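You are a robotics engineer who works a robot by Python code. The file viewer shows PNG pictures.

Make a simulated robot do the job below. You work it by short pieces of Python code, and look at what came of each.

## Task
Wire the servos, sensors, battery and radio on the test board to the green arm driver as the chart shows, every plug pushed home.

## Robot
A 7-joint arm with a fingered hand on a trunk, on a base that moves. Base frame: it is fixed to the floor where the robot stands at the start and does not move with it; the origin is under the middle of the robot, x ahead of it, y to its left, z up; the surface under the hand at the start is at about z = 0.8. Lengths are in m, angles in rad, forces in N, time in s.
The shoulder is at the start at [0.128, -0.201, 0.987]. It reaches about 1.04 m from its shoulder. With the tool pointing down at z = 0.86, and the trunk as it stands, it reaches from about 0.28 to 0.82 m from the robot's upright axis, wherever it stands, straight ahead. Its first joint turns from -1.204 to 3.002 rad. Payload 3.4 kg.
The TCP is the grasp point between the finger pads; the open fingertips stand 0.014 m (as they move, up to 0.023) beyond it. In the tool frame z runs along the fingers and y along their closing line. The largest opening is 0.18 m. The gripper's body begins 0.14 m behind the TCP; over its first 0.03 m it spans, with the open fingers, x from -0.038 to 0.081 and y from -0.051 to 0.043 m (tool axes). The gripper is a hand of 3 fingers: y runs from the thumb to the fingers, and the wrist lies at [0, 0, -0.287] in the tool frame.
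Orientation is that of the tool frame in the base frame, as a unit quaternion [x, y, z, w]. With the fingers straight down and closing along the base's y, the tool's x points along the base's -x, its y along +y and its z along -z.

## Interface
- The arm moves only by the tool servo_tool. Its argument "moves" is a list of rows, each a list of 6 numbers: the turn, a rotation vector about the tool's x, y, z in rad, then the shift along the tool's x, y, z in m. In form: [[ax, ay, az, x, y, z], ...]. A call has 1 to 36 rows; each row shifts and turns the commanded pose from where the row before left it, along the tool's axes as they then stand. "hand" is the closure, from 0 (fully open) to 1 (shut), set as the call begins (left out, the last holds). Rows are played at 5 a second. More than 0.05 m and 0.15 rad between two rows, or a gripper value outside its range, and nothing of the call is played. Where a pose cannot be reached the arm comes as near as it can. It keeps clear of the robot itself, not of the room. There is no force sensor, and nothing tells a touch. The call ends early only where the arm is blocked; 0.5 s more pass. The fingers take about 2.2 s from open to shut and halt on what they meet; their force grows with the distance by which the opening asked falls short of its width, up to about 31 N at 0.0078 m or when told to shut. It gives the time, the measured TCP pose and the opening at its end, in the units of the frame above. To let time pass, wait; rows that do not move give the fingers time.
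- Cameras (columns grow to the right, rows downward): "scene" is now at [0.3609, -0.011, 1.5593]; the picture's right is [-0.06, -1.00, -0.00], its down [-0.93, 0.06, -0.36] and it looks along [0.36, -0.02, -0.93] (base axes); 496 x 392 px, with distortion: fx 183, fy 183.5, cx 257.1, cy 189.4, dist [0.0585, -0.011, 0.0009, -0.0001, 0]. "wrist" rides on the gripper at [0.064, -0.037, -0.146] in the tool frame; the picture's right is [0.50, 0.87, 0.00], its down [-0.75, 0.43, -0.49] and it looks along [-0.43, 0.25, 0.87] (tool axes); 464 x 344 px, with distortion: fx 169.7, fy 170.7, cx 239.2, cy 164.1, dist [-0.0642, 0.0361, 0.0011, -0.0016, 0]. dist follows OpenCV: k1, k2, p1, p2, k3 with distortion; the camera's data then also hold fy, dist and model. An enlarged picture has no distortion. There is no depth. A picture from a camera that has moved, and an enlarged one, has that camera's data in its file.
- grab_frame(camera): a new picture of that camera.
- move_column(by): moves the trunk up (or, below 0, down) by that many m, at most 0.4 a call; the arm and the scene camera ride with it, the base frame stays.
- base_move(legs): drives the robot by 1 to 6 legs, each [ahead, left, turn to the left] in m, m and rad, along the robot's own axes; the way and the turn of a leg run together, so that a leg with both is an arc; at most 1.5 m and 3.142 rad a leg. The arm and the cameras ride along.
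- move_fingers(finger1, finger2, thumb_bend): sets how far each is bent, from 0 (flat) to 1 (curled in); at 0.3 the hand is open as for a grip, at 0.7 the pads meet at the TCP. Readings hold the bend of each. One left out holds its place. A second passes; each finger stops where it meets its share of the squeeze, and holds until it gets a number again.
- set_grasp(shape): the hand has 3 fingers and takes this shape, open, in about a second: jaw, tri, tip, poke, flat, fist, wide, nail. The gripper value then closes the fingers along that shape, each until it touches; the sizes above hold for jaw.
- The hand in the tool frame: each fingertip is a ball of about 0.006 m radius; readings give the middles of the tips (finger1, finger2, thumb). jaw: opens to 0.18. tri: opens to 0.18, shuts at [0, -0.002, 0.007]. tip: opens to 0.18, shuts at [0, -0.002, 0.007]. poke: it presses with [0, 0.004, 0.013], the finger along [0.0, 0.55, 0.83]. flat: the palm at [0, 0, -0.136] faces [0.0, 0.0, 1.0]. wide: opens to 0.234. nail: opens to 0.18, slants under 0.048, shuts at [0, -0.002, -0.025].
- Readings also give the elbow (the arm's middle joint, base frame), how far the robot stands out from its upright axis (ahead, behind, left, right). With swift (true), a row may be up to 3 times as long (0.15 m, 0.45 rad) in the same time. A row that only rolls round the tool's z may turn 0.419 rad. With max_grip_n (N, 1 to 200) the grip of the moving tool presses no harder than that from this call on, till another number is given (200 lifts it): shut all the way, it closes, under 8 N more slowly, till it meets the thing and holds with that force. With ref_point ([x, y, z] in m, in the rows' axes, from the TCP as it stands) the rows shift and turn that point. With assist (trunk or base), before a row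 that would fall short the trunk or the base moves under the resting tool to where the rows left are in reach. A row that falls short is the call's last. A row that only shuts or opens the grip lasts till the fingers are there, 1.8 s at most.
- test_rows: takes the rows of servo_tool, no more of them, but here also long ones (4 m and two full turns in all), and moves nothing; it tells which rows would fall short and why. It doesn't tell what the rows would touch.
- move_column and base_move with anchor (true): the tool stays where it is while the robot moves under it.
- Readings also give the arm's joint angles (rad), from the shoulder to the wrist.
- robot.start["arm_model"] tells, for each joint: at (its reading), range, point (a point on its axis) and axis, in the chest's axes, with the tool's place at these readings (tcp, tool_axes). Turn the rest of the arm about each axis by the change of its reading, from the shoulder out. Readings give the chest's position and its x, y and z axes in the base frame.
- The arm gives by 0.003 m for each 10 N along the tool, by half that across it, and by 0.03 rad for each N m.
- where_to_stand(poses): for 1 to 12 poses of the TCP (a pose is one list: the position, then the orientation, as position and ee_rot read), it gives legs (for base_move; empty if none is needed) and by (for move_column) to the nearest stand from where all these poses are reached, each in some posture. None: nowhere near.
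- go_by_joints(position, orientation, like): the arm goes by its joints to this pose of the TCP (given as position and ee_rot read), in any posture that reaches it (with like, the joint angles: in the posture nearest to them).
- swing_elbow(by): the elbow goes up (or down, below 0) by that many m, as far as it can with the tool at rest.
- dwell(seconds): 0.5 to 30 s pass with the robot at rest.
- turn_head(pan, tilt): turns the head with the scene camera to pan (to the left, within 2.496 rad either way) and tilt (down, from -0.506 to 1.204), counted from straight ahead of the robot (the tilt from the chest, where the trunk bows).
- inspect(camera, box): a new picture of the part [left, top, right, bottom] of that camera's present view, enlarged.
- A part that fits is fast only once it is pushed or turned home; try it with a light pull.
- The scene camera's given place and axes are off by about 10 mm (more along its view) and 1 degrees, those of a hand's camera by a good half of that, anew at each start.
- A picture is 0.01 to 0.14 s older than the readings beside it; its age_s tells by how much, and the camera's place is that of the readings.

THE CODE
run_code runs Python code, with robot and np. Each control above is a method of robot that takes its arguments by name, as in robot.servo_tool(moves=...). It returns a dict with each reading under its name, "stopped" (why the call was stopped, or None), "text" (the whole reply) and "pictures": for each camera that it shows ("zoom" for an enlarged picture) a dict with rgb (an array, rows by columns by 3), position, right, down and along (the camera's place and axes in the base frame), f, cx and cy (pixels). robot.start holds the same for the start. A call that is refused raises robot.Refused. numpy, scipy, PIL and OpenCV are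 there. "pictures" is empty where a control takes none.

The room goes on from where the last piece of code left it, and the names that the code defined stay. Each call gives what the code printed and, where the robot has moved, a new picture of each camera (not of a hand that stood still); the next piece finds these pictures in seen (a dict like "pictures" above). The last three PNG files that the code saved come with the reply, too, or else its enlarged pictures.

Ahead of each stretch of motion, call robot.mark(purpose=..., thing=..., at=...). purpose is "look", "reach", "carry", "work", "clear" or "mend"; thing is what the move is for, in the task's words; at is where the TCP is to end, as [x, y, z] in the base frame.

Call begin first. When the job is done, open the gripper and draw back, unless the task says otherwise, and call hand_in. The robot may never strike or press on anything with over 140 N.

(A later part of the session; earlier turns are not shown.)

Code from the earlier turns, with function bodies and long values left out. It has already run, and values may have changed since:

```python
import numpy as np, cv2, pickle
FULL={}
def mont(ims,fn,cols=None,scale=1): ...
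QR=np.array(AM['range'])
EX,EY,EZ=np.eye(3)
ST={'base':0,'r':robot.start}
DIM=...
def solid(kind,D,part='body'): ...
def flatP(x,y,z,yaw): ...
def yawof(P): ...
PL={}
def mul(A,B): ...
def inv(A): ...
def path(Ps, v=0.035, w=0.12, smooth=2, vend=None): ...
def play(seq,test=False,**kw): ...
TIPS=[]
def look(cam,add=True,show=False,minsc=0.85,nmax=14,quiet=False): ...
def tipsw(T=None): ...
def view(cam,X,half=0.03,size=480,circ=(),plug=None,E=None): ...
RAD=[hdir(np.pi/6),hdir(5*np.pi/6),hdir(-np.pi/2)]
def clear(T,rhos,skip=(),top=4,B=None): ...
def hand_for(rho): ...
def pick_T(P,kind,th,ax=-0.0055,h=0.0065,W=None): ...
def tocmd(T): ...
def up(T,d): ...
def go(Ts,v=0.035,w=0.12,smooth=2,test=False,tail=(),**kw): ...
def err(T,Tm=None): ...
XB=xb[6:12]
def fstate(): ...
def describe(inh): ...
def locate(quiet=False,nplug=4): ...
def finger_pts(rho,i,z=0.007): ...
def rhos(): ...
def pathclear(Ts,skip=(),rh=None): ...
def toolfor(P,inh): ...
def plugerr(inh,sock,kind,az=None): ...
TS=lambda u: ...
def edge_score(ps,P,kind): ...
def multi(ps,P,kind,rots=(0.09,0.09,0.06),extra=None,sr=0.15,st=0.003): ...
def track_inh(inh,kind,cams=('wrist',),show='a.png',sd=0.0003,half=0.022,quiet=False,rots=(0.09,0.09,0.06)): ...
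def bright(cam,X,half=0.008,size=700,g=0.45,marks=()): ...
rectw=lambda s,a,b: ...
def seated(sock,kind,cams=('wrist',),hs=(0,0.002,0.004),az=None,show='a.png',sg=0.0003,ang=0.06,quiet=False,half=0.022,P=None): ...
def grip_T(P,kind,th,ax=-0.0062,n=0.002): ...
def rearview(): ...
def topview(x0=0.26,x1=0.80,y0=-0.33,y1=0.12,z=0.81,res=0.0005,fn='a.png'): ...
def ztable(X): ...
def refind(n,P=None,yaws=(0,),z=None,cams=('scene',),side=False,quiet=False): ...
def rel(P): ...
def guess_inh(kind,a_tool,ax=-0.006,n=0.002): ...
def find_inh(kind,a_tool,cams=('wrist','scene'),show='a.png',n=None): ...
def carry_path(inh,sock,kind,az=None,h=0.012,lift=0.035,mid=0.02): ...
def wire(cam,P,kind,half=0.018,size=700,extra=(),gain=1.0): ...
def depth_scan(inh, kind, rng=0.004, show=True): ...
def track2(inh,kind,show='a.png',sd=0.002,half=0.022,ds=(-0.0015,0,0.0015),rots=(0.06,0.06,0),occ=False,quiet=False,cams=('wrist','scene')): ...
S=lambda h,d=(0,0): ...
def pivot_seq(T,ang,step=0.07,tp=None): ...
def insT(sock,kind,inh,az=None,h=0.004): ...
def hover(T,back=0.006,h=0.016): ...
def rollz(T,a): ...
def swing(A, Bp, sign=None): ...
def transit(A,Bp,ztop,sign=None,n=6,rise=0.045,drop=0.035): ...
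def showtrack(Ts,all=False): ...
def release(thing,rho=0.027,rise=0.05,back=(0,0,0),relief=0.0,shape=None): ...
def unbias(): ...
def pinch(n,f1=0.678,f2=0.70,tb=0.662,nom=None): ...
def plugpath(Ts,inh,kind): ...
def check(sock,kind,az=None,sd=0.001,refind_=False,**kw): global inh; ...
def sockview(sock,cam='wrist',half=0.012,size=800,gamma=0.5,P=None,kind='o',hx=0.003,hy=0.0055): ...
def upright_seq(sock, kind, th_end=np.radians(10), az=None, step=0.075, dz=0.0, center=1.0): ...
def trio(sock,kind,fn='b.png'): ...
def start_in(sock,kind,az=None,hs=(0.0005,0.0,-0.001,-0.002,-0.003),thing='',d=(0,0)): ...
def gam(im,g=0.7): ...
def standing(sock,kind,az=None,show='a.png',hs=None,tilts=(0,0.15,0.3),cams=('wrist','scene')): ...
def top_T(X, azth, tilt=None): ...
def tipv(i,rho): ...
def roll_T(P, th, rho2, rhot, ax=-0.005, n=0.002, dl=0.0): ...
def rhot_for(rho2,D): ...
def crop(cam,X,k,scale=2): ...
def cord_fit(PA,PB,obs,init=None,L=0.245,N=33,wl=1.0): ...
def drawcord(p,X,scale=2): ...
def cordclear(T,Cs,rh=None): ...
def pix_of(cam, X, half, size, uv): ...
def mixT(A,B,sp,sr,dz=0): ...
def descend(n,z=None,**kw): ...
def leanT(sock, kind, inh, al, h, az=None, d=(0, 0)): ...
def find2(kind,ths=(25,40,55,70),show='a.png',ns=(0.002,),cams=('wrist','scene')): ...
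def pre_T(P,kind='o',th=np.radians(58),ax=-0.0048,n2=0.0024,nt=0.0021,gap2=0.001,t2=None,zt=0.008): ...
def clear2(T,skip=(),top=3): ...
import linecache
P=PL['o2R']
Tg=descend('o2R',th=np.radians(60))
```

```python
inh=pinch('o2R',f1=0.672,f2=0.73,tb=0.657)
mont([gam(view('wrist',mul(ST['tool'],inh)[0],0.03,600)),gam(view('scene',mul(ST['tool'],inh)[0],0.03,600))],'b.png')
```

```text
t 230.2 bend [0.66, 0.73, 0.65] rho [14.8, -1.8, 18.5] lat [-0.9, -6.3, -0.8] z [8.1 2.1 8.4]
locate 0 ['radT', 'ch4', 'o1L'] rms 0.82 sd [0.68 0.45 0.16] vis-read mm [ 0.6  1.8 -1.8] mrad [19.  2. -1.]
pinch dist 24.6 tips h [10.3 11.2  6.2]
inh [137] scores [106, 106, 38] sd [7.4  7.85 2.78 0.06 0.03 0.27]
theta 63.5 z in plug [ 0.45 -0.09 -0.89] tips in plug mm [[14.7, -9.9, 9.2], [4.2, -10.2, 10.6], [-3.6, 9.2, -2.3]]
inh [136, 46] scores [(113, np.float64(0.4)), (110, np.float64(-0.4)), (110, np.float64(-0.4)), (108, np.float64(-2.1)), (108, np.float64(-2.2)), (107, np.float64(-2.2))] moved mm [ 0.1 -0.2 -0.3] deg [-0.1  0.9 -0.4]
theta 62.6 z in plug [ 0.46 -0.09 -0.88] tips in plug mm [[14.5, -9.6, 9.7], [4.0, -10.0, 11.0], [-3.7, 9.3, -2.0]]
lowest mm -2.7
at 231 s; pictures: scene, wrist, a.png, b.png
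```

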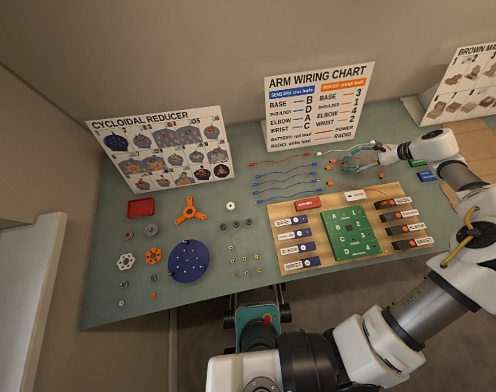

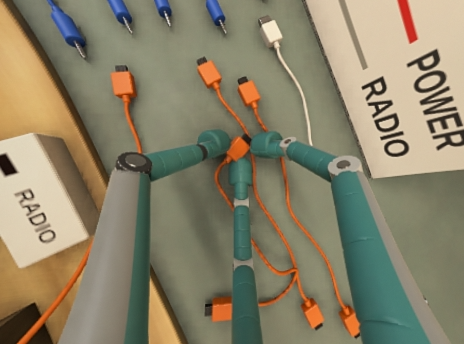

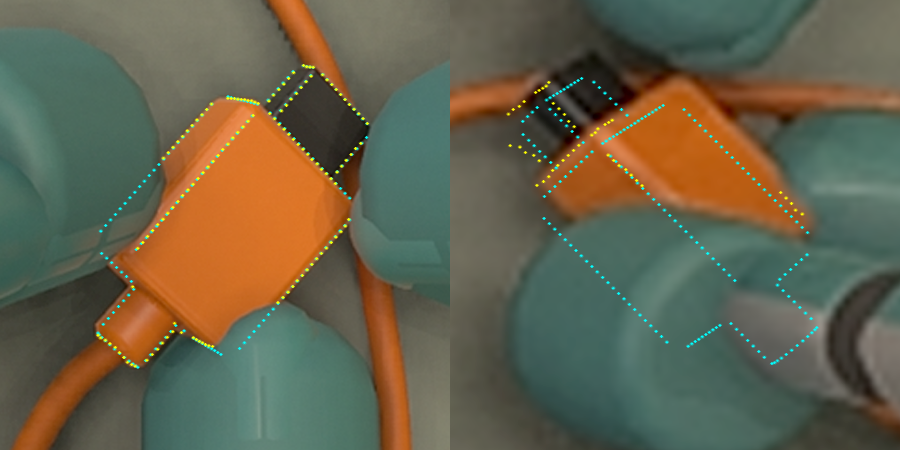

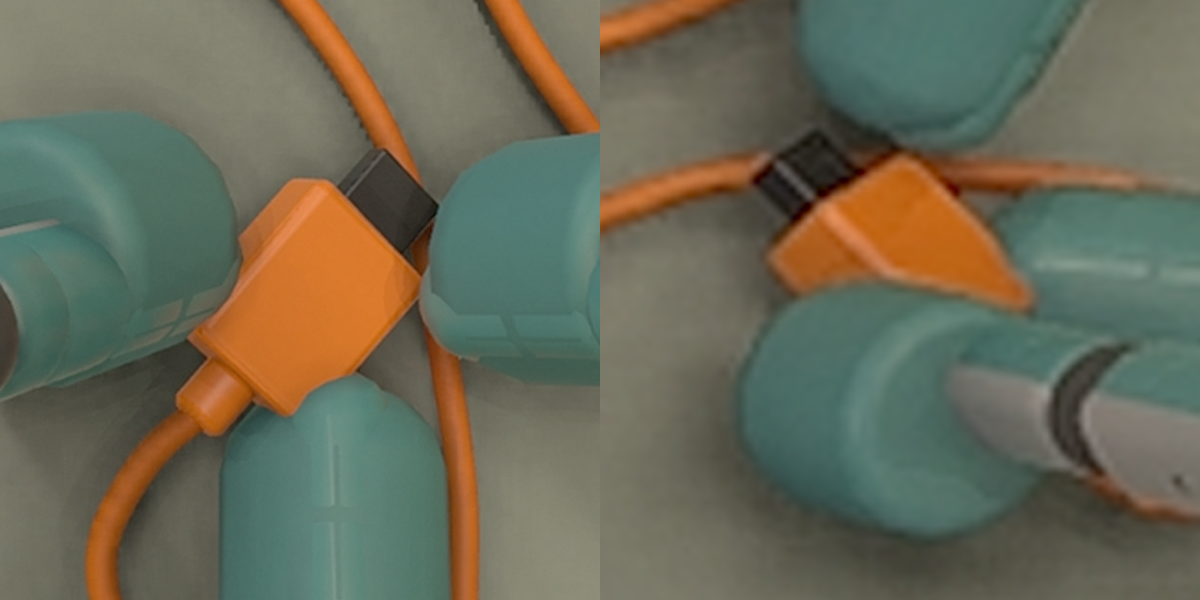

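```python
r=robot.grab_frame(camera='wrist'); print({k:r[k] for k in r if k not in('pictures','text')})
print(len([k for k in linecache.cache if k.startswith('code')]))
def fs_(t):
    t=np.array(t); return [round(float(t[i]@RAD[i])*1e3,1) for i in range(3)],[round(float(t[i]@np.cross(EZ,RAD[i]))*1e3,1) for i in range(3)],(t[:,2]*1e3).round(1).tolist(),round(np.linalg.norm(t[1]-t[2])*1e3,1),round(np.linalg.norm(t[1]-t[0])*1e3,1)
last=None
for i,(b,t,g,sh) in enumerate(TIPS):
    if last is None or np.abs(np.array(t)-last).max()>0.0007: print(i,sh,b,*fs_(t))
    last=np.array(t)
for k in sorted([k for k in linecache.cache if k.startswith('code') and k[4:].isdigit()],key=lambda k:int(k[4:])):
    for l in linecache.cache[k][2]:
        for m in __import__('re').findall(r"(?:mf|pinch)\([^)]*\)|hand=[^,)]*\)?",l): print(k,m,end=' | ')
```

```text
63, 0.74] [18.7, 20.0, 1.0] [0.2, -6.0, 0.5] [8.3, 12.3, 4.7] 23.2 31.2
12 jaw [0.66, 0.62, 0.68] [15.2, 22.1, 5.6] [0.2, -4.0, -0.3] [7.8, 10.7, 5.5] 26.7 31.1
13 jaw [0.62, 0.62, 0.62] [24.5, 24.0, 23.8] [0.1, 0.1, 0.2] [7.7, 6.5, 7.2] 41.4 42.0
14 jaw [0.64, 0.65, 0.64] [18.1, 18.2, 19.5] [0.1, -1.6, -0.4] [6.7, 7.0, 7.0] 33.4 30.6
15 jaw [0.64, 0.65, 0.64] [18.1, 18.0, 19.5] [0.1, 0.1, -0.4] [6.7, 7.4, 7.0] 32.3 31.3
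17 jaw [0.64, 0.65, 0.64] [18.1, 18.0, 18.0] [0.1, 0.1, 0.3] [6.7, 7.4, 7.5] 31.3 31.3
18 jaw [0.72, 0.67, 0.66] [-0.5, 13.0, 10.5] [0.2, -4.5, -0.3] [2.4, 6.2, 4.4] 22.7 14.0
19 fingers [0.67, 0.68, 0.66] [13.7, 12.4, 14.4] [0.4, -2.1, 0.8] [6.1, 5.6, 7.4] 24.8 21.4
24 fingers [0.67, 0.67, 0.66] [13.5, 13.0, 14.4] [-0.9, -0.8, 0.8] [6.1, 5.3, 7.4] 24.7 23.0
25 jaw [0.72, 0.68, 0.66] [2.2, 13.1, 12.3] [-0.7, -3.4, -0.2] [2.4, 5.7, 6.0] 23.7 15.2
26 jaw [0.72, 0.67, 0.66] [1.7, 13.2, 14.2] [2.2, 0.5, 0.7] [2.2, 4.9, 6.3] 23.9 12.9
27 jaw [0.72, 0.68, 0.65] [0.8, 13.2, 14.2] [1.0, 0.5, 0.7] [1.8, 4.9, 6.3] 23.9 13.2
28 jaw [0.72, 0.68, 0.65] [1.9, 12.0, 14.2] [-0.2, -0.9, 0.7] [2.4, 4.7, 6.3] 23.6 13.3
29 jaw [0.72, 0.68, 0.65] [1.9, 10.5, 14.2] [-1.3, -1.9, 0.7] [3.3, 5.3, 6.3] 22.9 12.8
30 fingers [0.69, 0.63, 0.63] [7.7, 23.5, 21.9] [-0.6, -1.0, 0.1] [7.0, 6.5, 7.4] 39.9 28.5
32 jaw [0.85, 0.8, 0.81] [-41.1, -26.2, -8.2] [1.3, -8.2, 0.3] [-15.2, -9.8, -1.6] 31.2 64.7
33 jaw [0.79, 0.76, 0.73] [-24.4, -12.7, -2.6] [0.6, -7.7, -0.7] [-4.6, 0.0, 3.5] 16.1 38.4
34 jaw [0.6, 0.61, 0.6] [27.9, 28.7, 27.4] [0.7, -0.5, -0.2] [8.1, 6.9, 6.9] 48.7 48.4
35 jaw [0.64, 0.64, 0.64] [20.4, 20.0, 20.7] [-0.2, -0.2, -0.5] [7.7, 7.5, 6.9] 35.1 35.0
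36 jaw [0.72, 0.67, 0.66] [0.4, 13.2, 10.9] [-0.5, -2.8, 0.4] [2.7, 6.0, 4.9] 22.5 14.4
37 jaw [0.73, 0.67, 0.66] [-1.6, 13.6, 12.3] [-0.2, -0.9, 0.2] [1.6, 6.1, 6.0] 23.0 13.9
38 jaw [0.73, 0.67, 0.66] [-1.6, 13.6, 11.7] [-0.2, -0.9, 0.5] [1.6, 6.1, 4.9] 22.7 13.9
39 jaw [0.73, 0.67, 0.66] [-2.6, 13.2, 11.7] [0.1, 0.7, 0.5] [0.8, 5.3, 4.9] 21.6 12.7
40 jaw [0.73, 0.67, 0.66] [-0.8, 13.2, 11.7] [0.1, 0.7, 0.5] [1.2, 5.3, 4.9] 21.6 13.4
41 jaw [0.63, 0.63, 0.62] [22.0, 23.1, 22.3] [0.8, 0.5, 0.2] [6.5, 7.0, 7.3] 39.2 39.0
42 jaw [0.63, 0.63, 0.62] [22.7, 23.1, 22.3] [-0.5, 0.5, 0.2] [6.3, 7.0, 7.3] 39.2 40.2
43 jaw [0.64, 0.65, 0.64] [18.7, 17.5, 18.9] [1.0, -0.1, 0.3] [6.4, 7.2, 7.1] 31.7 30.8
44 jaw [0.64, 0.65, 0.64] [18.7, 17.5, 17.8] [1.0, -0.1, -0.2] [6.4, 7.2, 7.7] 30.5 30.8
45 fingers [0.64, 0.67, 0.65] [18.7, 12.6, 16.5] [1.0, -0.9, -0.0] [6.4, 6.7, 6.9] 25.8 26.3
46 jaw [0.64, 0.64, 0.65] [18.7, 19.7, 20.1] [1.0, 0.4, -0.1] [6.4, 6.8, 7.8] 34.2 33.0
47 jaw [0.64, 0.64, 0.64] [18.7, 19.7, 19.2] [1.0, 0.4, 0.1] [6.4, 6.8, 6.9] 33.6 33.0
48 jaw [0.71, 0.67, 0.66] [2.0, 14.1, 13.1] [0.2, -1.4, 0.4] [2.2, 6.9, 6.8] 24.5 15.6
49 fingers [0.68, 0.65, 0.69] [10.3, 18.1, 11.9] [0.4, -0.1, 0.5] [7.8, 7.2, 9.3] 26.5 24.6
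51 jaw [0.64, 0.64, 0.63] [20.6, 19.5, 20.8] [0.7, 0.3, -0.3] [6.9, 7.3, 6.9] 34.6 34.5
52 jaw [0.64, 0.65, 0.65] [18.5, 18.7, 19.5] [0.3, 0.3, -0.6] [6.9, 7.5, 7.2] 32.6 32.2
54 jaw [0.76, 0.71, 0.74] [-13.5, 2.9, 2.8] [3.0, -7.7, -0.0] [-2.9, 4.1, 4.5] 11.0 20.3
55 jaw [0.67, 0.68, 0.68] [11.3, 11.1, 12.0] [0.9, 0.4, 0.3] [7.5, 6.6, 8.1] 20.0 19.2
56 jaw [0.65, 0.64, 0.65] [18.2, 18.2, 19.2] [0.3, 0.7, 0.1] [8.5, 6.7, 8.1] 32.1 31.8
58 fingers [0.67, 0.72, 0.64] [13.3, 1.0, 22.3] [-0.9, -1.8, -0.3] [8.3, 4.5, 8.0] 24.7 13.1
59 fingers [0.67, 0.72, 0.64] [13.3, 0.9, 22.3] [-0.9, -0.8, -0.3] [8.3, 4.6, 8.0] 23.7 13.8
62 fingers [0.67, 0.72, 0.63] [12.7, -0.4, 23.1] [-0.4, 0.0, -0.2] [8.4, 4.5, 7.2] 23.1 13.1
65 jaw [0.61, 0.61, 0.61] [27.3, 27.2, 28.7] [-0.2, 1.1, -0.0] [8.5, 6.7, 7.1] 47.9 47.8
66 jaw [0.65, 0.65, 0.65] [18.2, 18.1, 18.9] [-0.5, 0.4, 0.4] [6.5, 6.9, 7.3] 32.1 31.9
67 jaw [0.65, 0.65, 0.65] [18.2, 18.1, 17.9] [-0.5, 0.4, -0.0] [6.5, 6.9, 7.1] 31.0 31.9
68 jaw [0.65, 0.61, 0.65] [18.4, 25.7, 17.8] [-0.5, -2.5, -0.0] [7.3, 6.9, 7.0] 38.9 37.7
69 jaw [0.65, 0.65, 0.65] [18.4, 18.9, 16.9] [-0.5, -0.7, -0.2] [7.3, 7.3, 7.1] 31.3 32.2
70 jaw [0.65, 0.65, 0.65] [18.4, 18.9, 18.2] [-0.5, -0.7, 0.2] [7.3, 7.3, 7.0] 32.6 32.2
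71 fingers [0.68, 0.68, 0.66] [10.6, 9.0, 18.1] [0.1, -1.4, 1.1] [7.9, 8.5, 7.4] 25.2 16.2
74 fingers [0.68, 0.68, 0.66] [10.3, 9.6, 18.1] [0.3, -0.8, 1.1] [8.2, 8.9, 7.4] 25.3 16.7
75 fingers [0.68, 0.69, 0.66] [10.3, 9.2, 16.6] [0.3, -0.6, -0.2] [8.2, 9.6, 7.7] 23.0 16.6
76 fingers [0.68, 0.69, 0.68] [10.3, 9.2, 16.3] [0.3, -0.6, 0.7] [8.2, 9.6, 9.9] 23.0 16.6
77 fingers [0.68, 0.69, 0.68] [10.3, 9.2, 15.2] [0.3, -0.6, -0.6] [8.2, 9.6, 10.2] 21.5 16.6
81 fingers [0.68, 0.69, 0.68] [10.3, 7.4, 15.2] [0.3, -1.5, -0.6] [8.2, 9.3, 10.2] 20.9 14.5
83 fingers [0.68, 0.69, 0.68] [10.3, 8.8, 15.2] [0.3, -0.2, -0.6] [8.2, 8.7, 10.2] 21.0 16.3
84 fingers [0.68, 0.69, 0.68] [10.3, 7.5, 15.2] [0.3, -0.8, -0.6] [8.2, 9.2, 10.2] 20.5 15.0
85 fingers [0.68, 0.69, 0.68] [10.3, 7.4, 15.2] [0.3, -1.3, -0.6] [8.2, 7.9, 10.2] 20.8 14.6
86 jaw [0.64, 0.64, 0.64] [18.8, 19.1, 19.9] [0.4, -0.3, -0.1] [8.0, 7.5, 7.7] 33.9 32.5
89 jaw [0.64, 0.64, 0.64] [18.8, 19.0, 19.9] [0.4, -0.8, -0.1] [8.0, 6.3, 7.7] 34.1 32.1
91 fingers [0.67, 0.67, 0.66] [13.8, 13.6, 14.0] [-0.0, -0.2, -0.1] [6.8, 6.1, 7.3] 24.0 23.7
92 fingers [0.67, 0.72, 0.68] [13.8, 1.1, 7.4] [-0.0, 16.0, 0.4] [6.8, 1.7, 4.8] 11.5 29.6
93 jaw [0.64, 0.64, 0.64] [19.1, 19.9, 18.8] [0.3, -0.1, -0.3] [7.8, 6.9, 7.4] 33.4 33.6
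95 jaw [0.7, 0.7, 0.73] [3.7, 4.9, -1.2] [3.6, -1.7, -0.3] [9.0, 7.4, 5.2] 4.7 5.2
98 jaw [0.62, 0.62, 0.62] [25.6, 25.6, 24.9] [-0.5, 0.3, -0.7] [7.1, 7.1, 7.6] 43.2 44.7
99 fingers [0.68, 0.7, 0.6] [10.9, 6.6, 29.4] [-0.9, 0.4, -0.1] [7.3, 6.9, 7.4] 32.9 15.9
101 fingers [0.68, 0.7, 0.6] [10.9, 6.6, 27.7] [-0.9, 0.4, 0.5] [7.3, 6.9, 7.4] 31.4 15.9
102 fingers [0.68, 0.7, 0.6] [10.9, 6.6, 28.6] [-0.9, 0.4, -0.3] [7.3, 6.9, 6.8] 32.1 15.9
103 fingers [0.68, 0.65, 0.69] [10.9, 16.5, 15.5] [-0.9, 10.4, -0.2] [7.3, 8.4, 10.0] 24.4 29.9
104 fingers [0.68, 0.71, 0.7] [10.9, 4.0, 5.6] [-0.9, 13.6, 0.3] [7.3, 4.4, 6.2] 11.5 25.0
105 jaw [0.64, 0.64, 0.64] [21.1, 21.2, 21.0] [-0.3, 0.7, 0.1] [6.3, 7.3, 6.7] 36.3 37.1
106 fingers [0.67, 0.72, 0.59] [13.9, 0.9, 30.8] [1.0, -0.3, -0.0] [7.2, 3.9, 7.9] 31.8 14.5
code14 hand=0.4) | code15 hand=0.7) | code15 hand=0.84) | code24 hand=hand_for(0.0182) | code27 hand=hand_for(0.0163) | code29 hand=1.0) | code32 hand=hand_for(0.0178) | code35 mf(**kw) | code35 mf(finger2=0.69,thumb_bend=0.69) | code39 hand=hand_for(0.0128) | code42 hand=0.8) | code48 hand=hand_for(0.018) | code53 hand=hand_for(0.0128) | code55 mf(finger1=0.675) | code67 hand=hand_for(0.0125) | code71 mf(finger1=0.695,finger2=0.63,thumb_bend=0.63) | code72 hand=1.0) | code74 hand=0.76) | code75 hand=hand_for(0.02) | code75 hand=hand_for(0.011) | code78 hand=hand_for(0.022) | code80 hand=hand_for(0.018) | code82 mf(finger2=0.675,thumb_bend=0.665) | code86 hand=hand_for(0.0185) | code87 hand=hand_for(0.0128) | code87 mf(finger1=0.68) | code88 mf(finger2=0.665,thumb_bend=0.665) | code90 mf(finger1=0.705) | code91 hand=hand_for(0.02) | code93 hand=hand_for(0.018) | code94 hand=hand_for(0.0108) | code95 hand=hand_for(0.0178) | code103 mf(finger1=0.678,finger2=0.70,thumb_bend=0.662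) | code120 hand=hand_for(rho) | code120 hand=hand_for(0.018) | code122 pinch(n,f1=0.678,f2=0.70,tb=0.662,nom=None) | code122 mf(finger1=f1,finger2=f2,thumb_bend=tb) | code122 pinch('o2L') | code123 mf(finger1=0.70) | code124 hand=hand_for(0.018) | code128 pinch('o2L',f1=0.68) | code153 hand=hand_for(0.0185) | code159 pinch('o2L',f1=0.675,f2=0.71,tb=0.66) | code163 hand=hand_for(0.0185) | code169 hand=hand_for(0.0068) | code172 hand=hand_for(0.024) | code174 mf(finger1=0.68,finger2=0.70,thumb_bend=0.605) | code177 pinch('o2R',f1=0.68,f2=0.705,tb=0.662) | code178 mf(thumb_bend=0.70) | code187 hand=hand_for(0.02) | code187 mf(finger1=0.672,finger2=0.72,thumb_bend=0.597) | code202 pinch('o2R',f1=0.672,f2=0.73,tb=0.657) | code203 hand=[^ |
at 231 s; pictures: none, as the robot has not moved
```

```python
r=robot.grab_frame(camera='wrist'); print(fs_(r['fingertips']) if 'fingertips' in r else r.keys())
print(QR.round(2).tolist())
P0=flatP(0.6765,-0.063,0.8049,0.62)
for th in (43,48,53,58,63):
    T=pick_T(P0,'o',np.radians(th),ax=-0.005,h=0.0063)
    print(th,clear(T,[0.018]*3,top=3),clear(T,[0.013]*3,top=2)); showtrack([hover(T,0.003,0.014),T])
    print(go([hover(T,0.003,0.014),T],test=True))
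```

```text
dict_keys(['stopped', 'text', 'taken', 'pictures'])
[[-1.15, 2.97], [-0.4, 2.57], [-2.57, 2.57], [0.03, 2.51], [-2.86, 2.86], [-2.01, 2.01], [-3.0, 3.0]]
43 [(-1.2, 'table', 'f2.47'), (22.6, 'radio', 'th.30'), (28.1, 'board', 'th.30')] [(0.3, 'table', 'f2.47'), (25.4, 'radio', 'th.30')]
[-0.    2.24 -0.37  1.69  0.45  0.57  2.36] 0.0 elbow [ 0.187 -0.131  1.189] wrist [ 0.501 -0.188  1.012]
max ik err mm 0.0
every row is in reach
48 [(-0.5, 'table', 'f2.0'), (27.7, 'radio', 'th.30'), (28.0, 'o4L', 'f1.0')] [(1.1, 'table', 'f2.47'), (29.9, 'o4L', 'f1.0')]
[-0.04  2.33 -0.37  1.66  0.42  0.6   2.45] 0.0 elbow [ 0.205 -0.109  1.208] wrist [ 0.517 -0.177  1.03 ]
max ik err mm 0.0
every row is in reach
53 [(-0.4, 'table', 'f2.0'), (26.2, 'o4L', 'f1.0'), (33.5, 'radio', 'th.30')] [(1.1, 'table', 'f2.0'), (28.5, 'o4L', 'f1.0')]
[-0.08  2.41 -0.37  1.62  0.37  0.65  2.54] 0.0 elbow [ 0.223 -0.088  1.222] wrist [ 0.533 -0.165  1.046]
max ik err mm 0.0
every row is in reach
58 [(-0.3, 'table', 'f2.0'), (24.5, 'o4L', 'f1.0'), (39.8, 'radio', 'th.30')] [(1.0, 'table', 'f2.0'), (26.3, 'o4L', 'f1.47')]
[-0.12  2.48 -0.37  1.58  0.32  0.69  2.63] 0.0 elbow [ 0.241 -0.067  1.232] wrist [ 0.551 -0.153  1.06 ]
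max ik err mm 0.0
every row is in reach
63 [(-0.2, 'table', 'f2.0'), (22.7, 'o4L', 'f1.47'), (46.4, 'radio', 'th.30')] [(0.9, 'table', 'f2.0'), (23.8, 'o4L', 'f1.47')]
[-0.16  2.54 -0.37  1.52  0.27  0.75  2.72] 0.0 elbow [ 0.258 -0.048  1.238] wrist [ 0.569 -0.14   1.072]
max ik err mm 0.0
every row is in reach
at 231 s; pictures: scene, wrist
```

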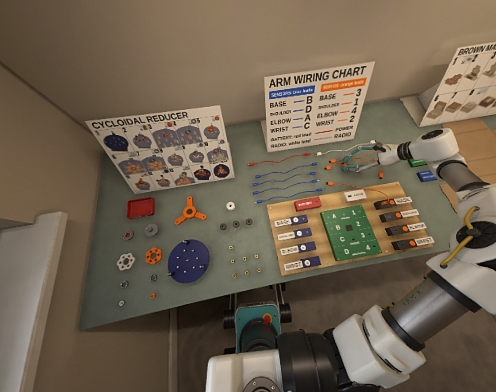

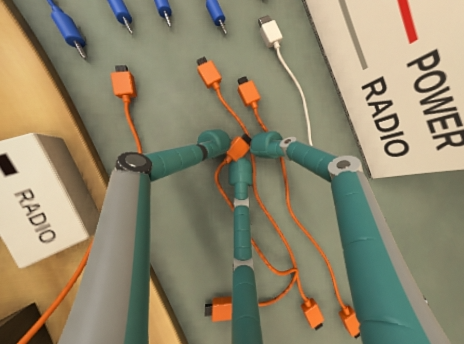

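```python
TH=np.radians(48)
T=pick_T(P0,'o',TH,ax=-0.005,h=0.0063); H=hover(T,0.003,0.013)
robot.mark(purpose='mend',thing='orange lead: plug for driver socket 1',at=[float(x) for x in T[0]])
C=ST['cmd']; seq=[up(C,0.001),up(C,0.005)]+path([up(C,0.005),up(C,0.013),tocmd(H)],0.012,0.12)
play(seq,hand=hand_for(0.0195),max_grip_n=7); ST['tool']=H
locate(); look('scene',add=False,quiet=True); err(H); fstate()
PL['o2R']=P0; ims=refind('o2R',P0,yaws=(-0.3,0,0.3),cams=('wrist','scene')); mont(ims,'a.png'); rel(PL['o2R'])
```

```text
rows 9 t 233.7 read-cmd mm [-0.1  3.2  2.3] mrad [-0. -4.  2.] gap 0.029 bend [0.64, 0.64, 0.63] elbow z 1.208
locate 0 ['ch3', 'link', 'o1L', 'o4L'] rms 0.81 sd [0.32 0.4  0.55] vis-read mm [ 1.1  1.4 -1.9] mrad [-0.  3.  0.]
tool-aim mm [ 0.01  0.13 -0.71] mrad [-17.  -5.  -8.]
t 233.7 bend [0.64, 0.64, 0.63] rho [20.8, 19.8, 21.3] lat [-0.9, 0.5, 0.4] z [8.1 6.8 7.3]
o2R [ 0.6745 -0.066   0.8048] 0.686 [185, 128] 310 0.52
tips in plug mm [[17.6, 0.9, 31.7], [-7.9, -15.3, 12.2], [-4.9, 20.1, 11.5]]
at 234 s; pictures: scene, wrist, a.png
```

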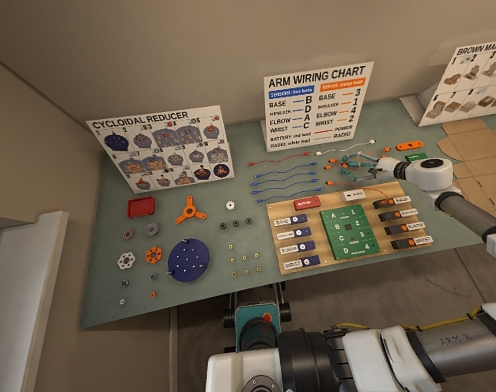

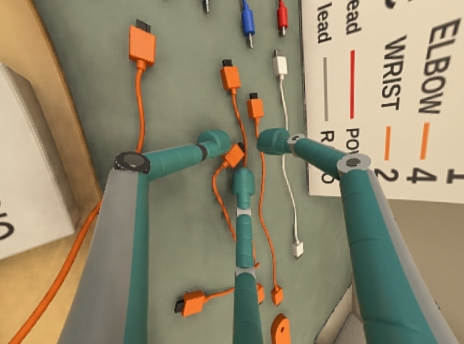

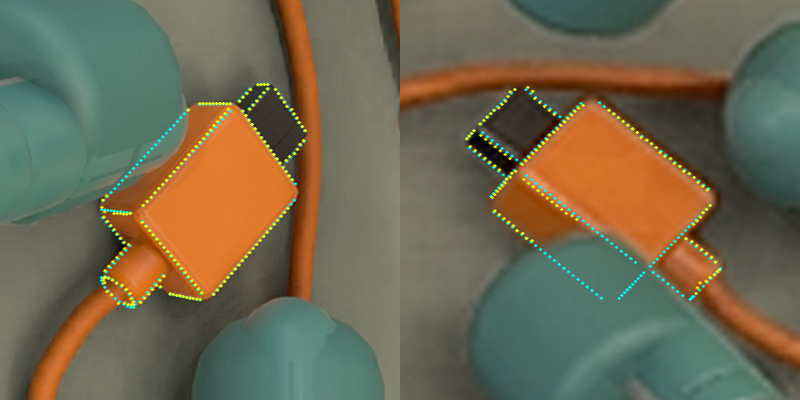

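```python
P=PL['o2R']; Tg=pick_T(P,'o',TH,ax=-0.005,h=0.0065)
go([hover(Tg,0.001,0.006),Tg],v=0.008,w=0.06,smooth=1,hand=hand_for(0.0178)); locate(); look('scene',add=False,quiet=True); err(Tg)
ims=refind('o2R',cams=('wrist','scene')); print('moved',((PL['o2R'][0]-P[0])*1e3).round(1),round(yawof(PL['o2R'])-yawof(P),3)); rel(PL['o2R']); fstate(); mont(ims,'a.png')
```

```text
rows 4 t 235.0 read-cmd mm [-1.8  2.9  3.1] mrad [0. 0. 6.] gap 0.0245 bend [0.64, 0.65, 0.64] elbow z 1.194
locate 0 ['ch3', 'o1L', 'o2R', 'o4L'] rms 0.28 sd [0.44 0.54 0.38] vis-read mm [ 1.4  1.5 -0.9] mrad [ 0. -0. -4.]
tool-aim mm [-1.44 -0.28  1.89] mrad [ 1.  0. -1.]
o2R [ 0.6743 -0.066   0.8048] 0.686 [187, 128] 311 0.59
moved [-0.2 -0.  -0.1] -0.0
tips in plug mm [[13.4, 0.9, 21.2], [-7.5, -15.7, 2.1], [-7.1, 16.5, 3.1]]
t 235.0 bend [0.64, 0.65, 0.64] rho [18.8, 18.8, 18.1] lat [-0.5, 0.0, 0.5] z [7.  7.  6.7]
at 235 s; pictures: scene, wrist, a.png
```

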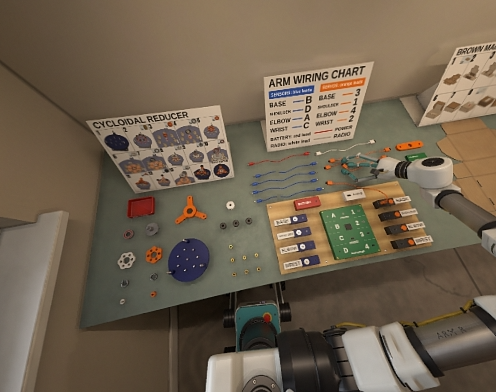

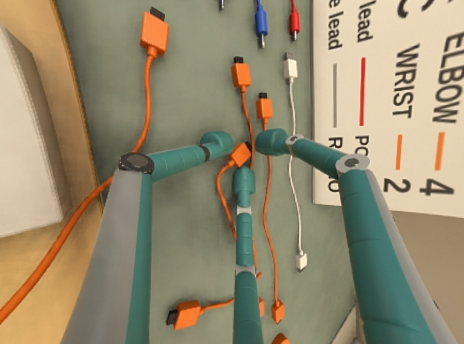

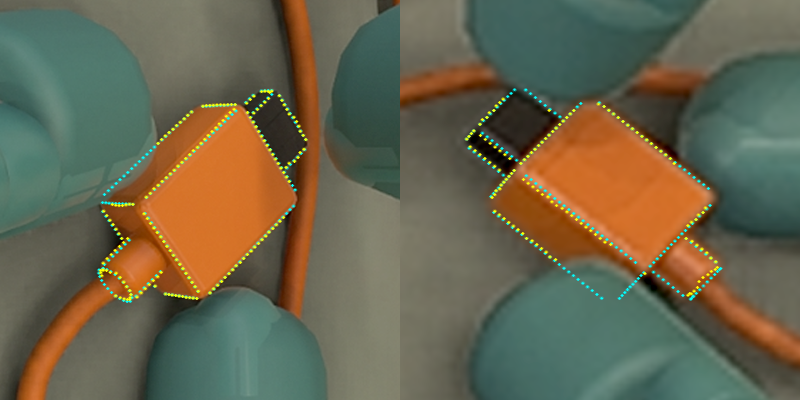

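```python
go([Tg],v=0.008,w=0.06,smooth=1); locate(); look('scene',add=False,quiet=True); err(Tg)
ims=refind('o2R',cams=('wrist','scene')); rel(PL['o2R']); fstate()
```

```text
rows 1 t 235.7 read-cmd mm [-1.8  2.9  3.8] mrad [1. 0. 5.] gap 0.0246 bend [0.64, 0.65, 0.65] elbow z 1.1931
locate 0 ['ch3', 'o4L', 'o2L'] rms 0.45 sd [0.45 0.58 0.47] vis-read mm [0.3 2.  0.5] mrad [-1.  2. -6.]
tool-aim mm [-1.05  0.49  2.07] mrad [-0.  3. -2.]
o2R [ 0.6739 -0.066   0.8047] 0.684 [178, 116] 267 0.69
tips in plug mm [[14.6, 1.0, 21.3], [-5.5, -15.1, 2.7], [-6.4, 15.3, 2.7]]
t 235.7 bend [0.64, 0.65, 0.65] rho [18.8, 18.0, 17.3] lat [-0.5, -0.6, -0.8] z [7.  7.3 6.9]
at 236 s; pictures: scene, wrist, 3886_zoom.png, 3887_zoom.png, 3888_zoom.png
```

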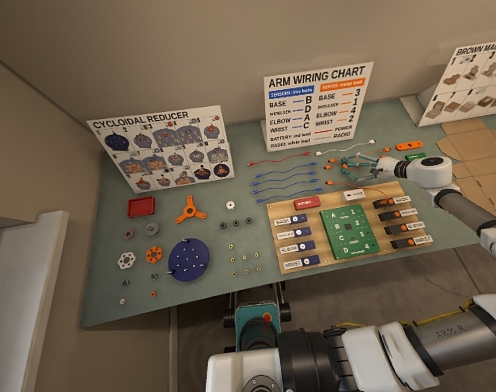

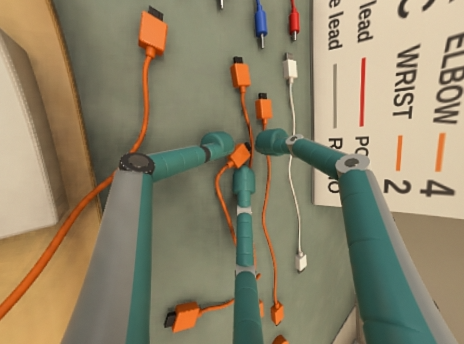

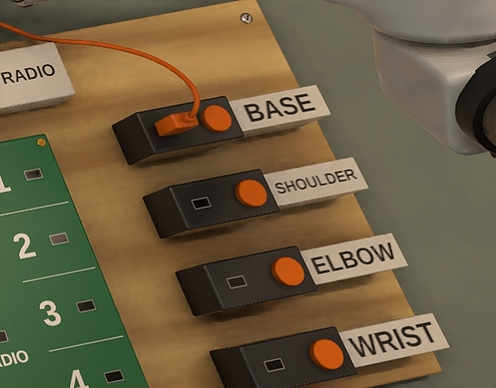

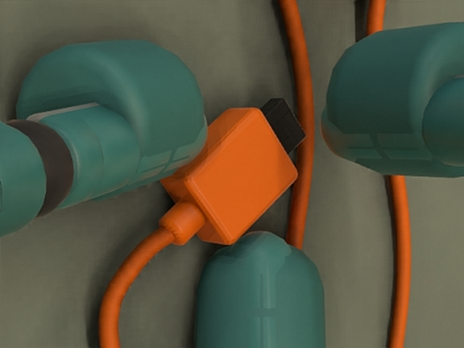

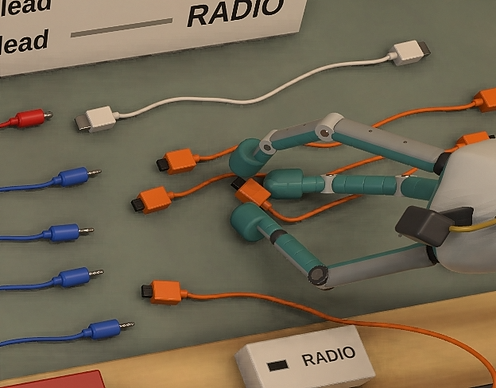

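```python
def grasp(n,rho=0.0115,N=7,rows=1,dz=0.0):
    play([up(ST['cmd'],dz)]*rows,hand=hand_for(rho),max_grip_n=N); fstate(); locate(); look('scene',add=False,quiet=True); k=n[0]; P=PL.pop(n); ST['was']=P
    tp=tipsw(); print('pinch dist',round(np.linalg.norm(tp[1]-tp[2])*1e3,1),'tips h',((tp[:,2]-ztable(P[0]))*1e3).round(1)); ST['parts']=(0,1,2)
    i=track2(mul(inv(ST['tool']),P),k,sd=0.003,ds=(-0.0015,0,0.0015)); describe(i)
    Q=mul(ST['tool'],i); print('lowest mm',round(((solid(k,DIM[k])@Q[1].T+Q[0])[:,2].min()-ztable(P[0]))*1e3,1)); return i
inh=grasp('o2R')
```

```text
rows 1 t 236.6 read-cmd mm [-0.8  4.5  2.3] mrad [1. 0. 5.] gap 0.0177 bend [0.71, 0.67, 0.66] elbow z 1.1957
t 236.6 bend [0.71, 0.67, 0.66] rho [6.1, 14.5, 12.1] lat [-0.5, -1.5, -0.1] z [4.3 6.2 6.9]
locate 0 ['ch5', 'ch3', 'o3L', 'o4L', 'o2L'] rms 1.04 sd [0.23 0.37 0.26] vis-read mm [ 0.1  1.2 -0.3] mrad [-1.  3. -6.]
pinch dist 23.8 tips h [17.5  8.   7.4]
inh [64, 50] scores [(81, np.float64(0.7)), (80, np.float64(0.7)), (79, np.float64(0.7)), (68, np.float64(1.1)), (67, np.float64(1.1)), (67, np.float64(1.1))] moved mm [ 2.4 -0.9  0.8] deg [-0.1 -1.8  6.9]
theta 50.2 z in plug [ 0.64 -0.07 -0.77] tips in plug mm [[2.7, 1.9, 11.7], [-6.9, -10.9, 2.4], [-3.7, 12.7, 1.9]]
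lowest mm 0.4
at 237 s; pictures: scene, wrist, a.png
```

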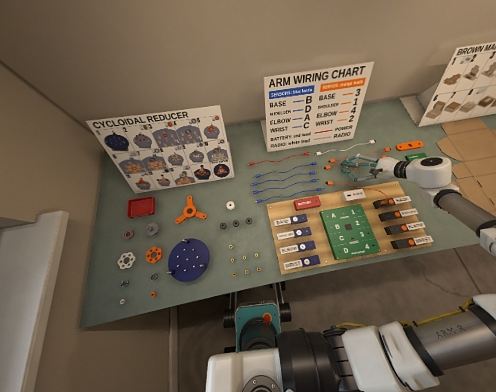

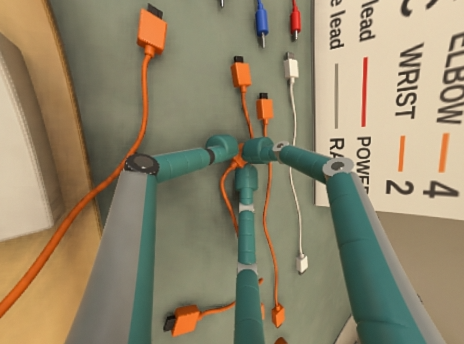

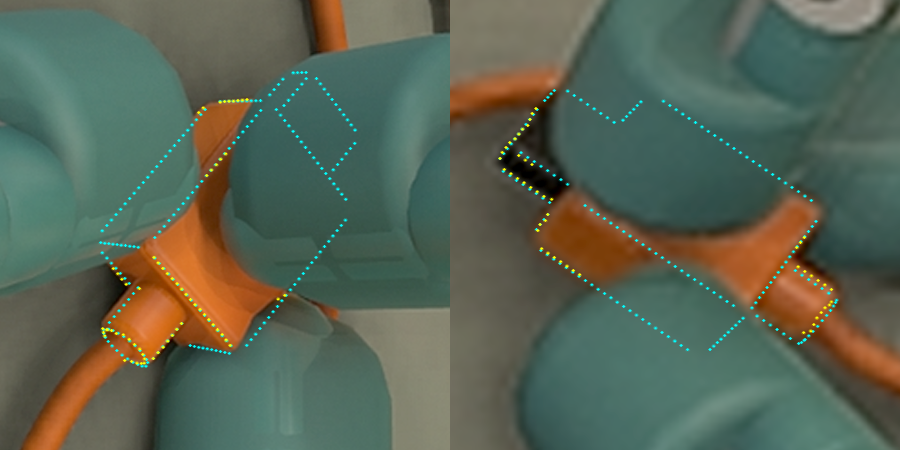

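```python
A=ST['tool']; B=up(A,0.032)
robot.mark(purpose='carry',thing='orange lead: plug for driver socket 1',at=[float(x) for x in insT('d1','o',inh)[0]])
go([B],v=0.008,w=0.06); fstate(); locate(); look('scene',add=False,quiet=True); tp=tipsw(); print('pinch',np.linalg.norm(tp[1]-tp[2])*1e3)
inh=track2(inh,'o',sd=0.002); describe(inh)
```

```text
rows 6 t 238.3 read-cmd mm [-0.2  2.5  2. ] mrad [ 2. -1.  5.] gap 0.0167 bend [0.69, 0.66, 0.66] elbow z 1.2111
t 238.3 bend [0.69, 0.66, 0.66] rho [9.2, 14.6, 13.6] lat [0.3, 0.0, 0.9] z [6.  6.9 7.9]
locate 0 ['ch3', 'o4L', 'o2L'] rms 0.38 sd [0.57 0.7  0.49] vis-read mm [-0.5  1.8 -0.6] mrad [-5.  2. -7.]
pinch 24.95536014566815
inh [95, 61] scores [(105, np.float64(1.7)), (104, np.float64(1.7)), (102, np.float64(1.7)), (84, np.float64(1.4)), (83, np.float64(1.8)), (80, np.float64(1.4))] moved mm [-0.7  0.5 -2.7] deg [ 4.8  0.8 -6.7]
theta 48.8 z in plug [ 0.66 -0.06 -0.75] tips in plug mm [[6.4, 2.1, 15.0], [-5.5, -11.0, 4.4], [-3.7, 13.8, 2.7]]
at 238 s; pictures: scene, wrist, a.png
```

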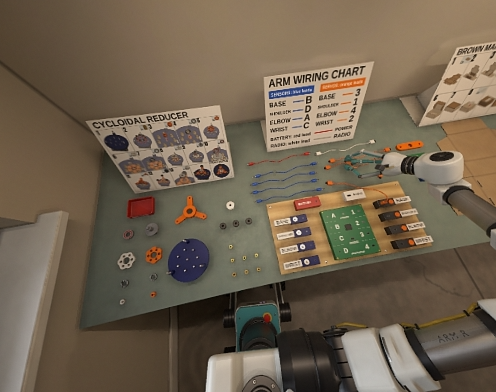

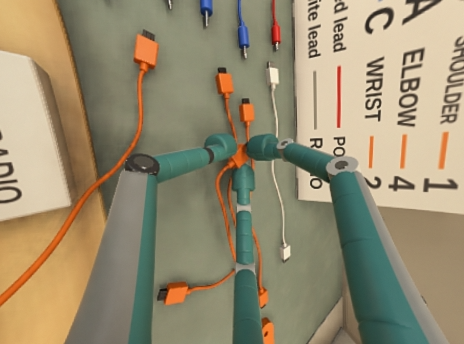

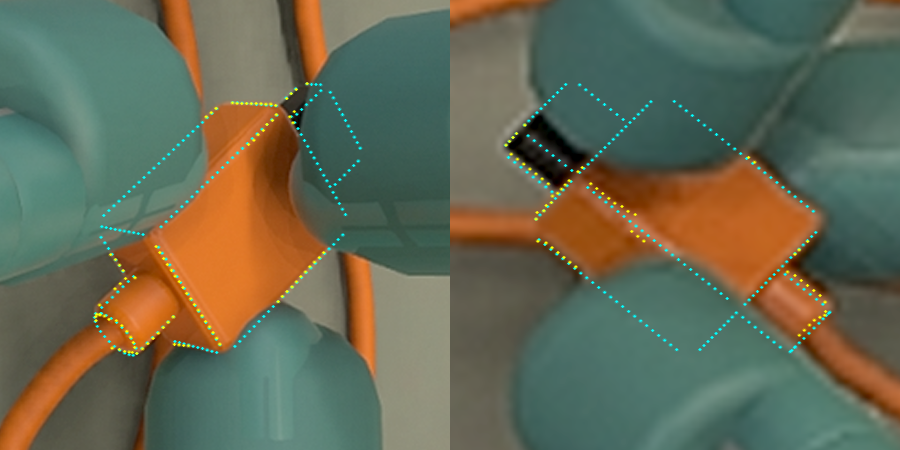

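```python
AL=np.radians(15)
Bp=leanT('d1','o',inh,AL,0.008); Ts=transit(ST['tool'],Bp,0.92,sign=-1,rise=0.025,drop=0.025)
print(pathclear(Ts),plugpath(Ts,inh,'o')); showtrack(Ts); print(go(Ts,v=0.03,w=0.13,test=True)); print(len(path([ST['tool']]+Ts,0.03,0.13)))
for T in Ts: P=mul(T,inh); print(P[0].round(3),P[1][:,0].round(2),T[1][:,2].round(2))
```

```text
(((13.6, 'driver', 'f1.47'), 39), 40) (0.0075, 'driver', 21, 22)
[ 1.24  2.13 -0.85  2.11 -1.14  0.89  0.94] 0.0 elbow [-0.054 -0.165  1.122] wrist [ 0.296 -0.093  1.105]
max ik err mm 0.0
every row is in reach
24
[ 0.676 -0.067  0.859] [0.75 0.66 0.01] [ 0.52  0.41 -0.75]
[ 0.656 -0.068  0.881] [ 0.58  0.81 -0.06] [ 0.53  0.38 -0.76]
[ 0.626 -0.067  0.897] [ 0.36  0.91 -0.21] [ 0.53  0.34 -0.78]
[ 0.591 -0.066  0.907] [ 0.13  0.9  -0.4 ] [ 0.54  0.29 -0.79]
[ 0.553 -0.063  0.912] [-0.06  0.79 -0.61] [ 0.54  0.25 -0.8 ]
[ 0.517 -0.06   0.91 ] [-0.2   0.57 -0.79] [ 0.54  0.21 -0.81]
[ 0.486 -0.057  0.901] [-0.27  0.29 -0.92] [ 0.54  0.17 -0.82]
[ 0.464 -0.055  0.884] [-0.26  0.02 -0.96] [ 0.54  0.13 -0.83]
[ 0.464 -0.055  0.859] [-0.26 -0.03 -0.97] [ 0.54  0.12 -0.83]
at 238 s; pictures: scene, wrist
```

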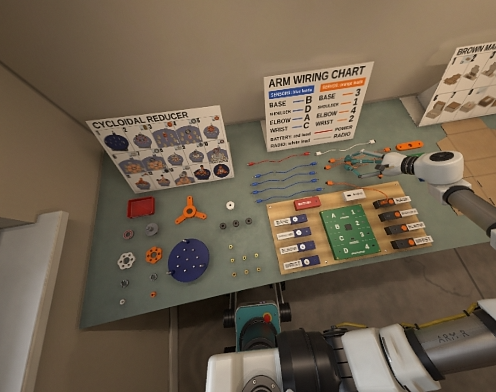

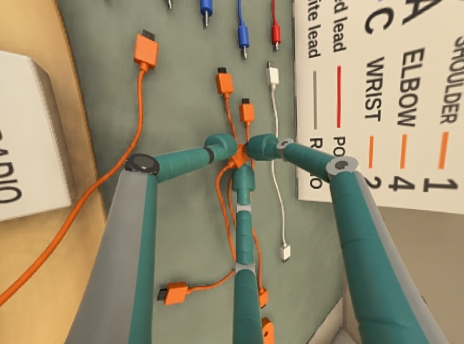

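```python
go(Ts,v=0.03,w=0.13); fstate(); e=check('d1','o',sd=0.002); trio('d1','o')
```

```text
rows 24 t 243.6 read-cmd mm [-1.5  3.7  1.5] mrad [ 1.  5. -1.] gap 0.017 bend [0.69, 0.66, 0.66] elbow z 1.1783
t 243.6 bend [0.69, 0.66, 0.66] rho [9.2, 14.7, 13.6] lat [0.3, -0.3, 0.9] z [6.  7.1 7.9]
locate 11 [] rms 0.64 sd [0.07 0.04 0.07] vis-read mm [-0.1  0.3 -1.3] mrad [ 3. -3.  1.]
inh [97, 62] scores [(104, np.float64(-1.7)), (104, np.float64(-1.8)), (102, np.float64(-1.9)), (101, np.float64(-1.6)), (101, np.float64(-1.6)), (100, np.float64(-1.6))] moved mm [-0.3  0.9  1.6] deg [-3.1 -0.7 -1.3]
pinch 25.1 theta 49.5 z in plug [ 0.65 -0.   -0.76] tips in plug mm [[6.8, 0.7, 13.4], [-4.6, -12.3, 2.3], [-3.7, 12.8, 1.8]]
d1 tip off mm [-2.71 -0.72] tip h 7.48 face h 14.2 tilt/yaw deg [ 1.7 16.   2.8]
at 244 s; pictures: scene, wrist, a.png, b.png
```

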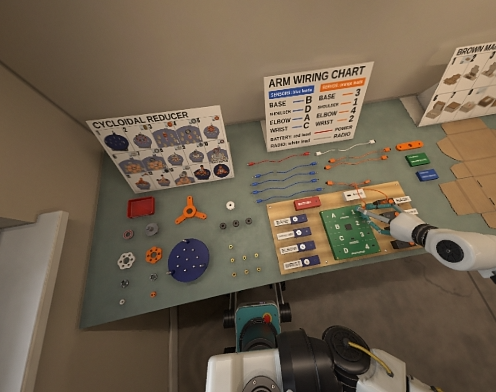

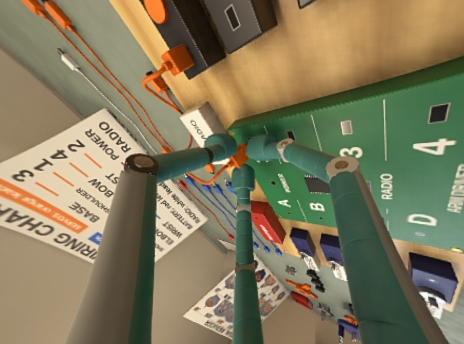

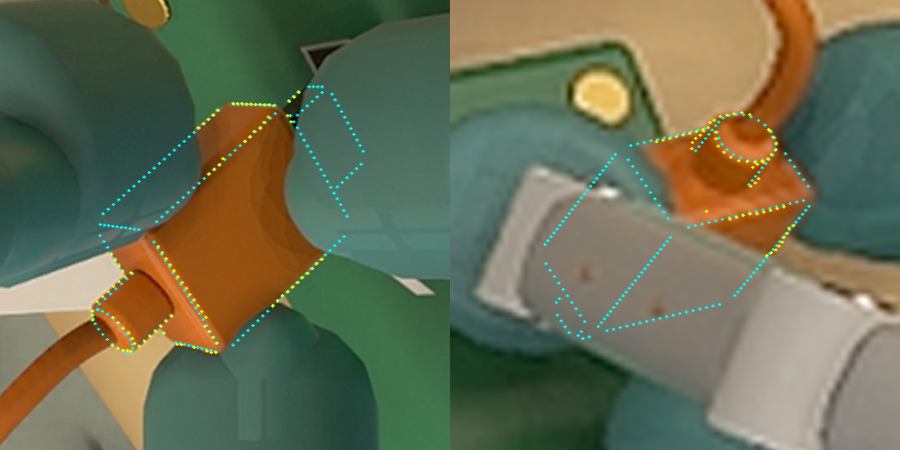

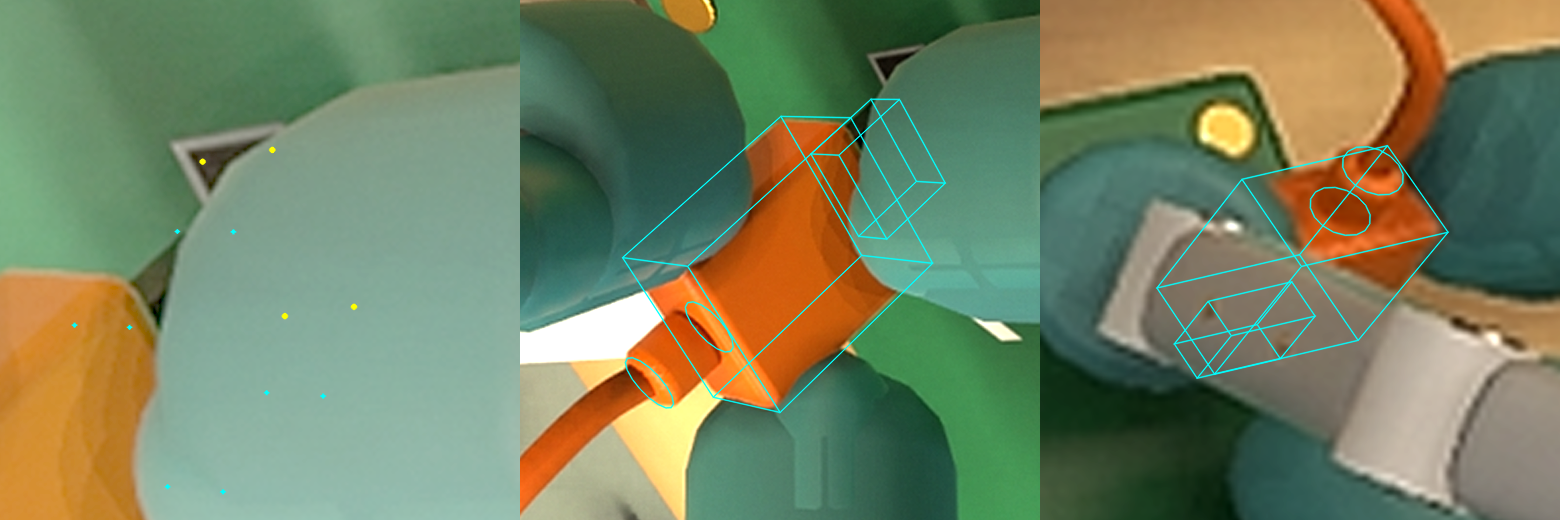

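```python
DB=(0.0003,0.0002)
T1=leanT('d1','o',inh,AL,0.0015,d=DB); robot.mark(purpose='work',thing='push plug into driver socket 1',at=[float(x) for x in insT('d1','o',inh,h=0)[0]])
go([up(T1,0.002),T1],v=0.004,w=0.04,smooth=1); fstate(); e=check('d1','o',sd=0.001); trio('d1','o'); print(clear2(ST['tool']))
```

```text
rows 4 t 244.9 read-cmd mm [-0.7  2.9  0.9] mrad [ 4. -4.  1.] gap 0.0171 bend [0.69, 0.66, 0.66] elbow z 1.1952
t 244.9 bend [0.69, 0.66, 0.66] rho [9.2, 15.3, 13.6] lat [0.3, 1.3, 0.9] z [6.  7.3 7.9]
locate 9 [] rms 0.81 sd [0.09 0.06 0.08] vis-read mm [-0.1  1.  -0.8] mrad [-0. -1.  1.]
inh [101, 70] scores [(112, np.float64(0.1)), (111, np.float64(0.0)), (111, np.float64(0.0)), (111, np.float64(0.0)), (111, np.float64(0.1)), (109, np.float64(0.0))] moved mm [ 0.   0.  -0.1] deg [ 3.6  0.2 -0.3]
pinch 25.0 theta 49.3 z in plug [ 0.65 -0.05 -0.76] tips in plug mm [[6.8, 1.6, 13.5], [-5.7, -12.0, 1.9], [-3.8, 12.9, 1.1]]
d1 tip off mm [1.42 0.08] tip h 1.37 face h 8.16 tilt/yaw deg [-0.2 14.3 -3.5]
[(6.5, 'driver', 'f1.47'), (16.5, 'driver', 'th.0'), (17.1, 'driver', 'f2.0')]
at 245 s; pictures: scene, wrist, a.png, b.png
```

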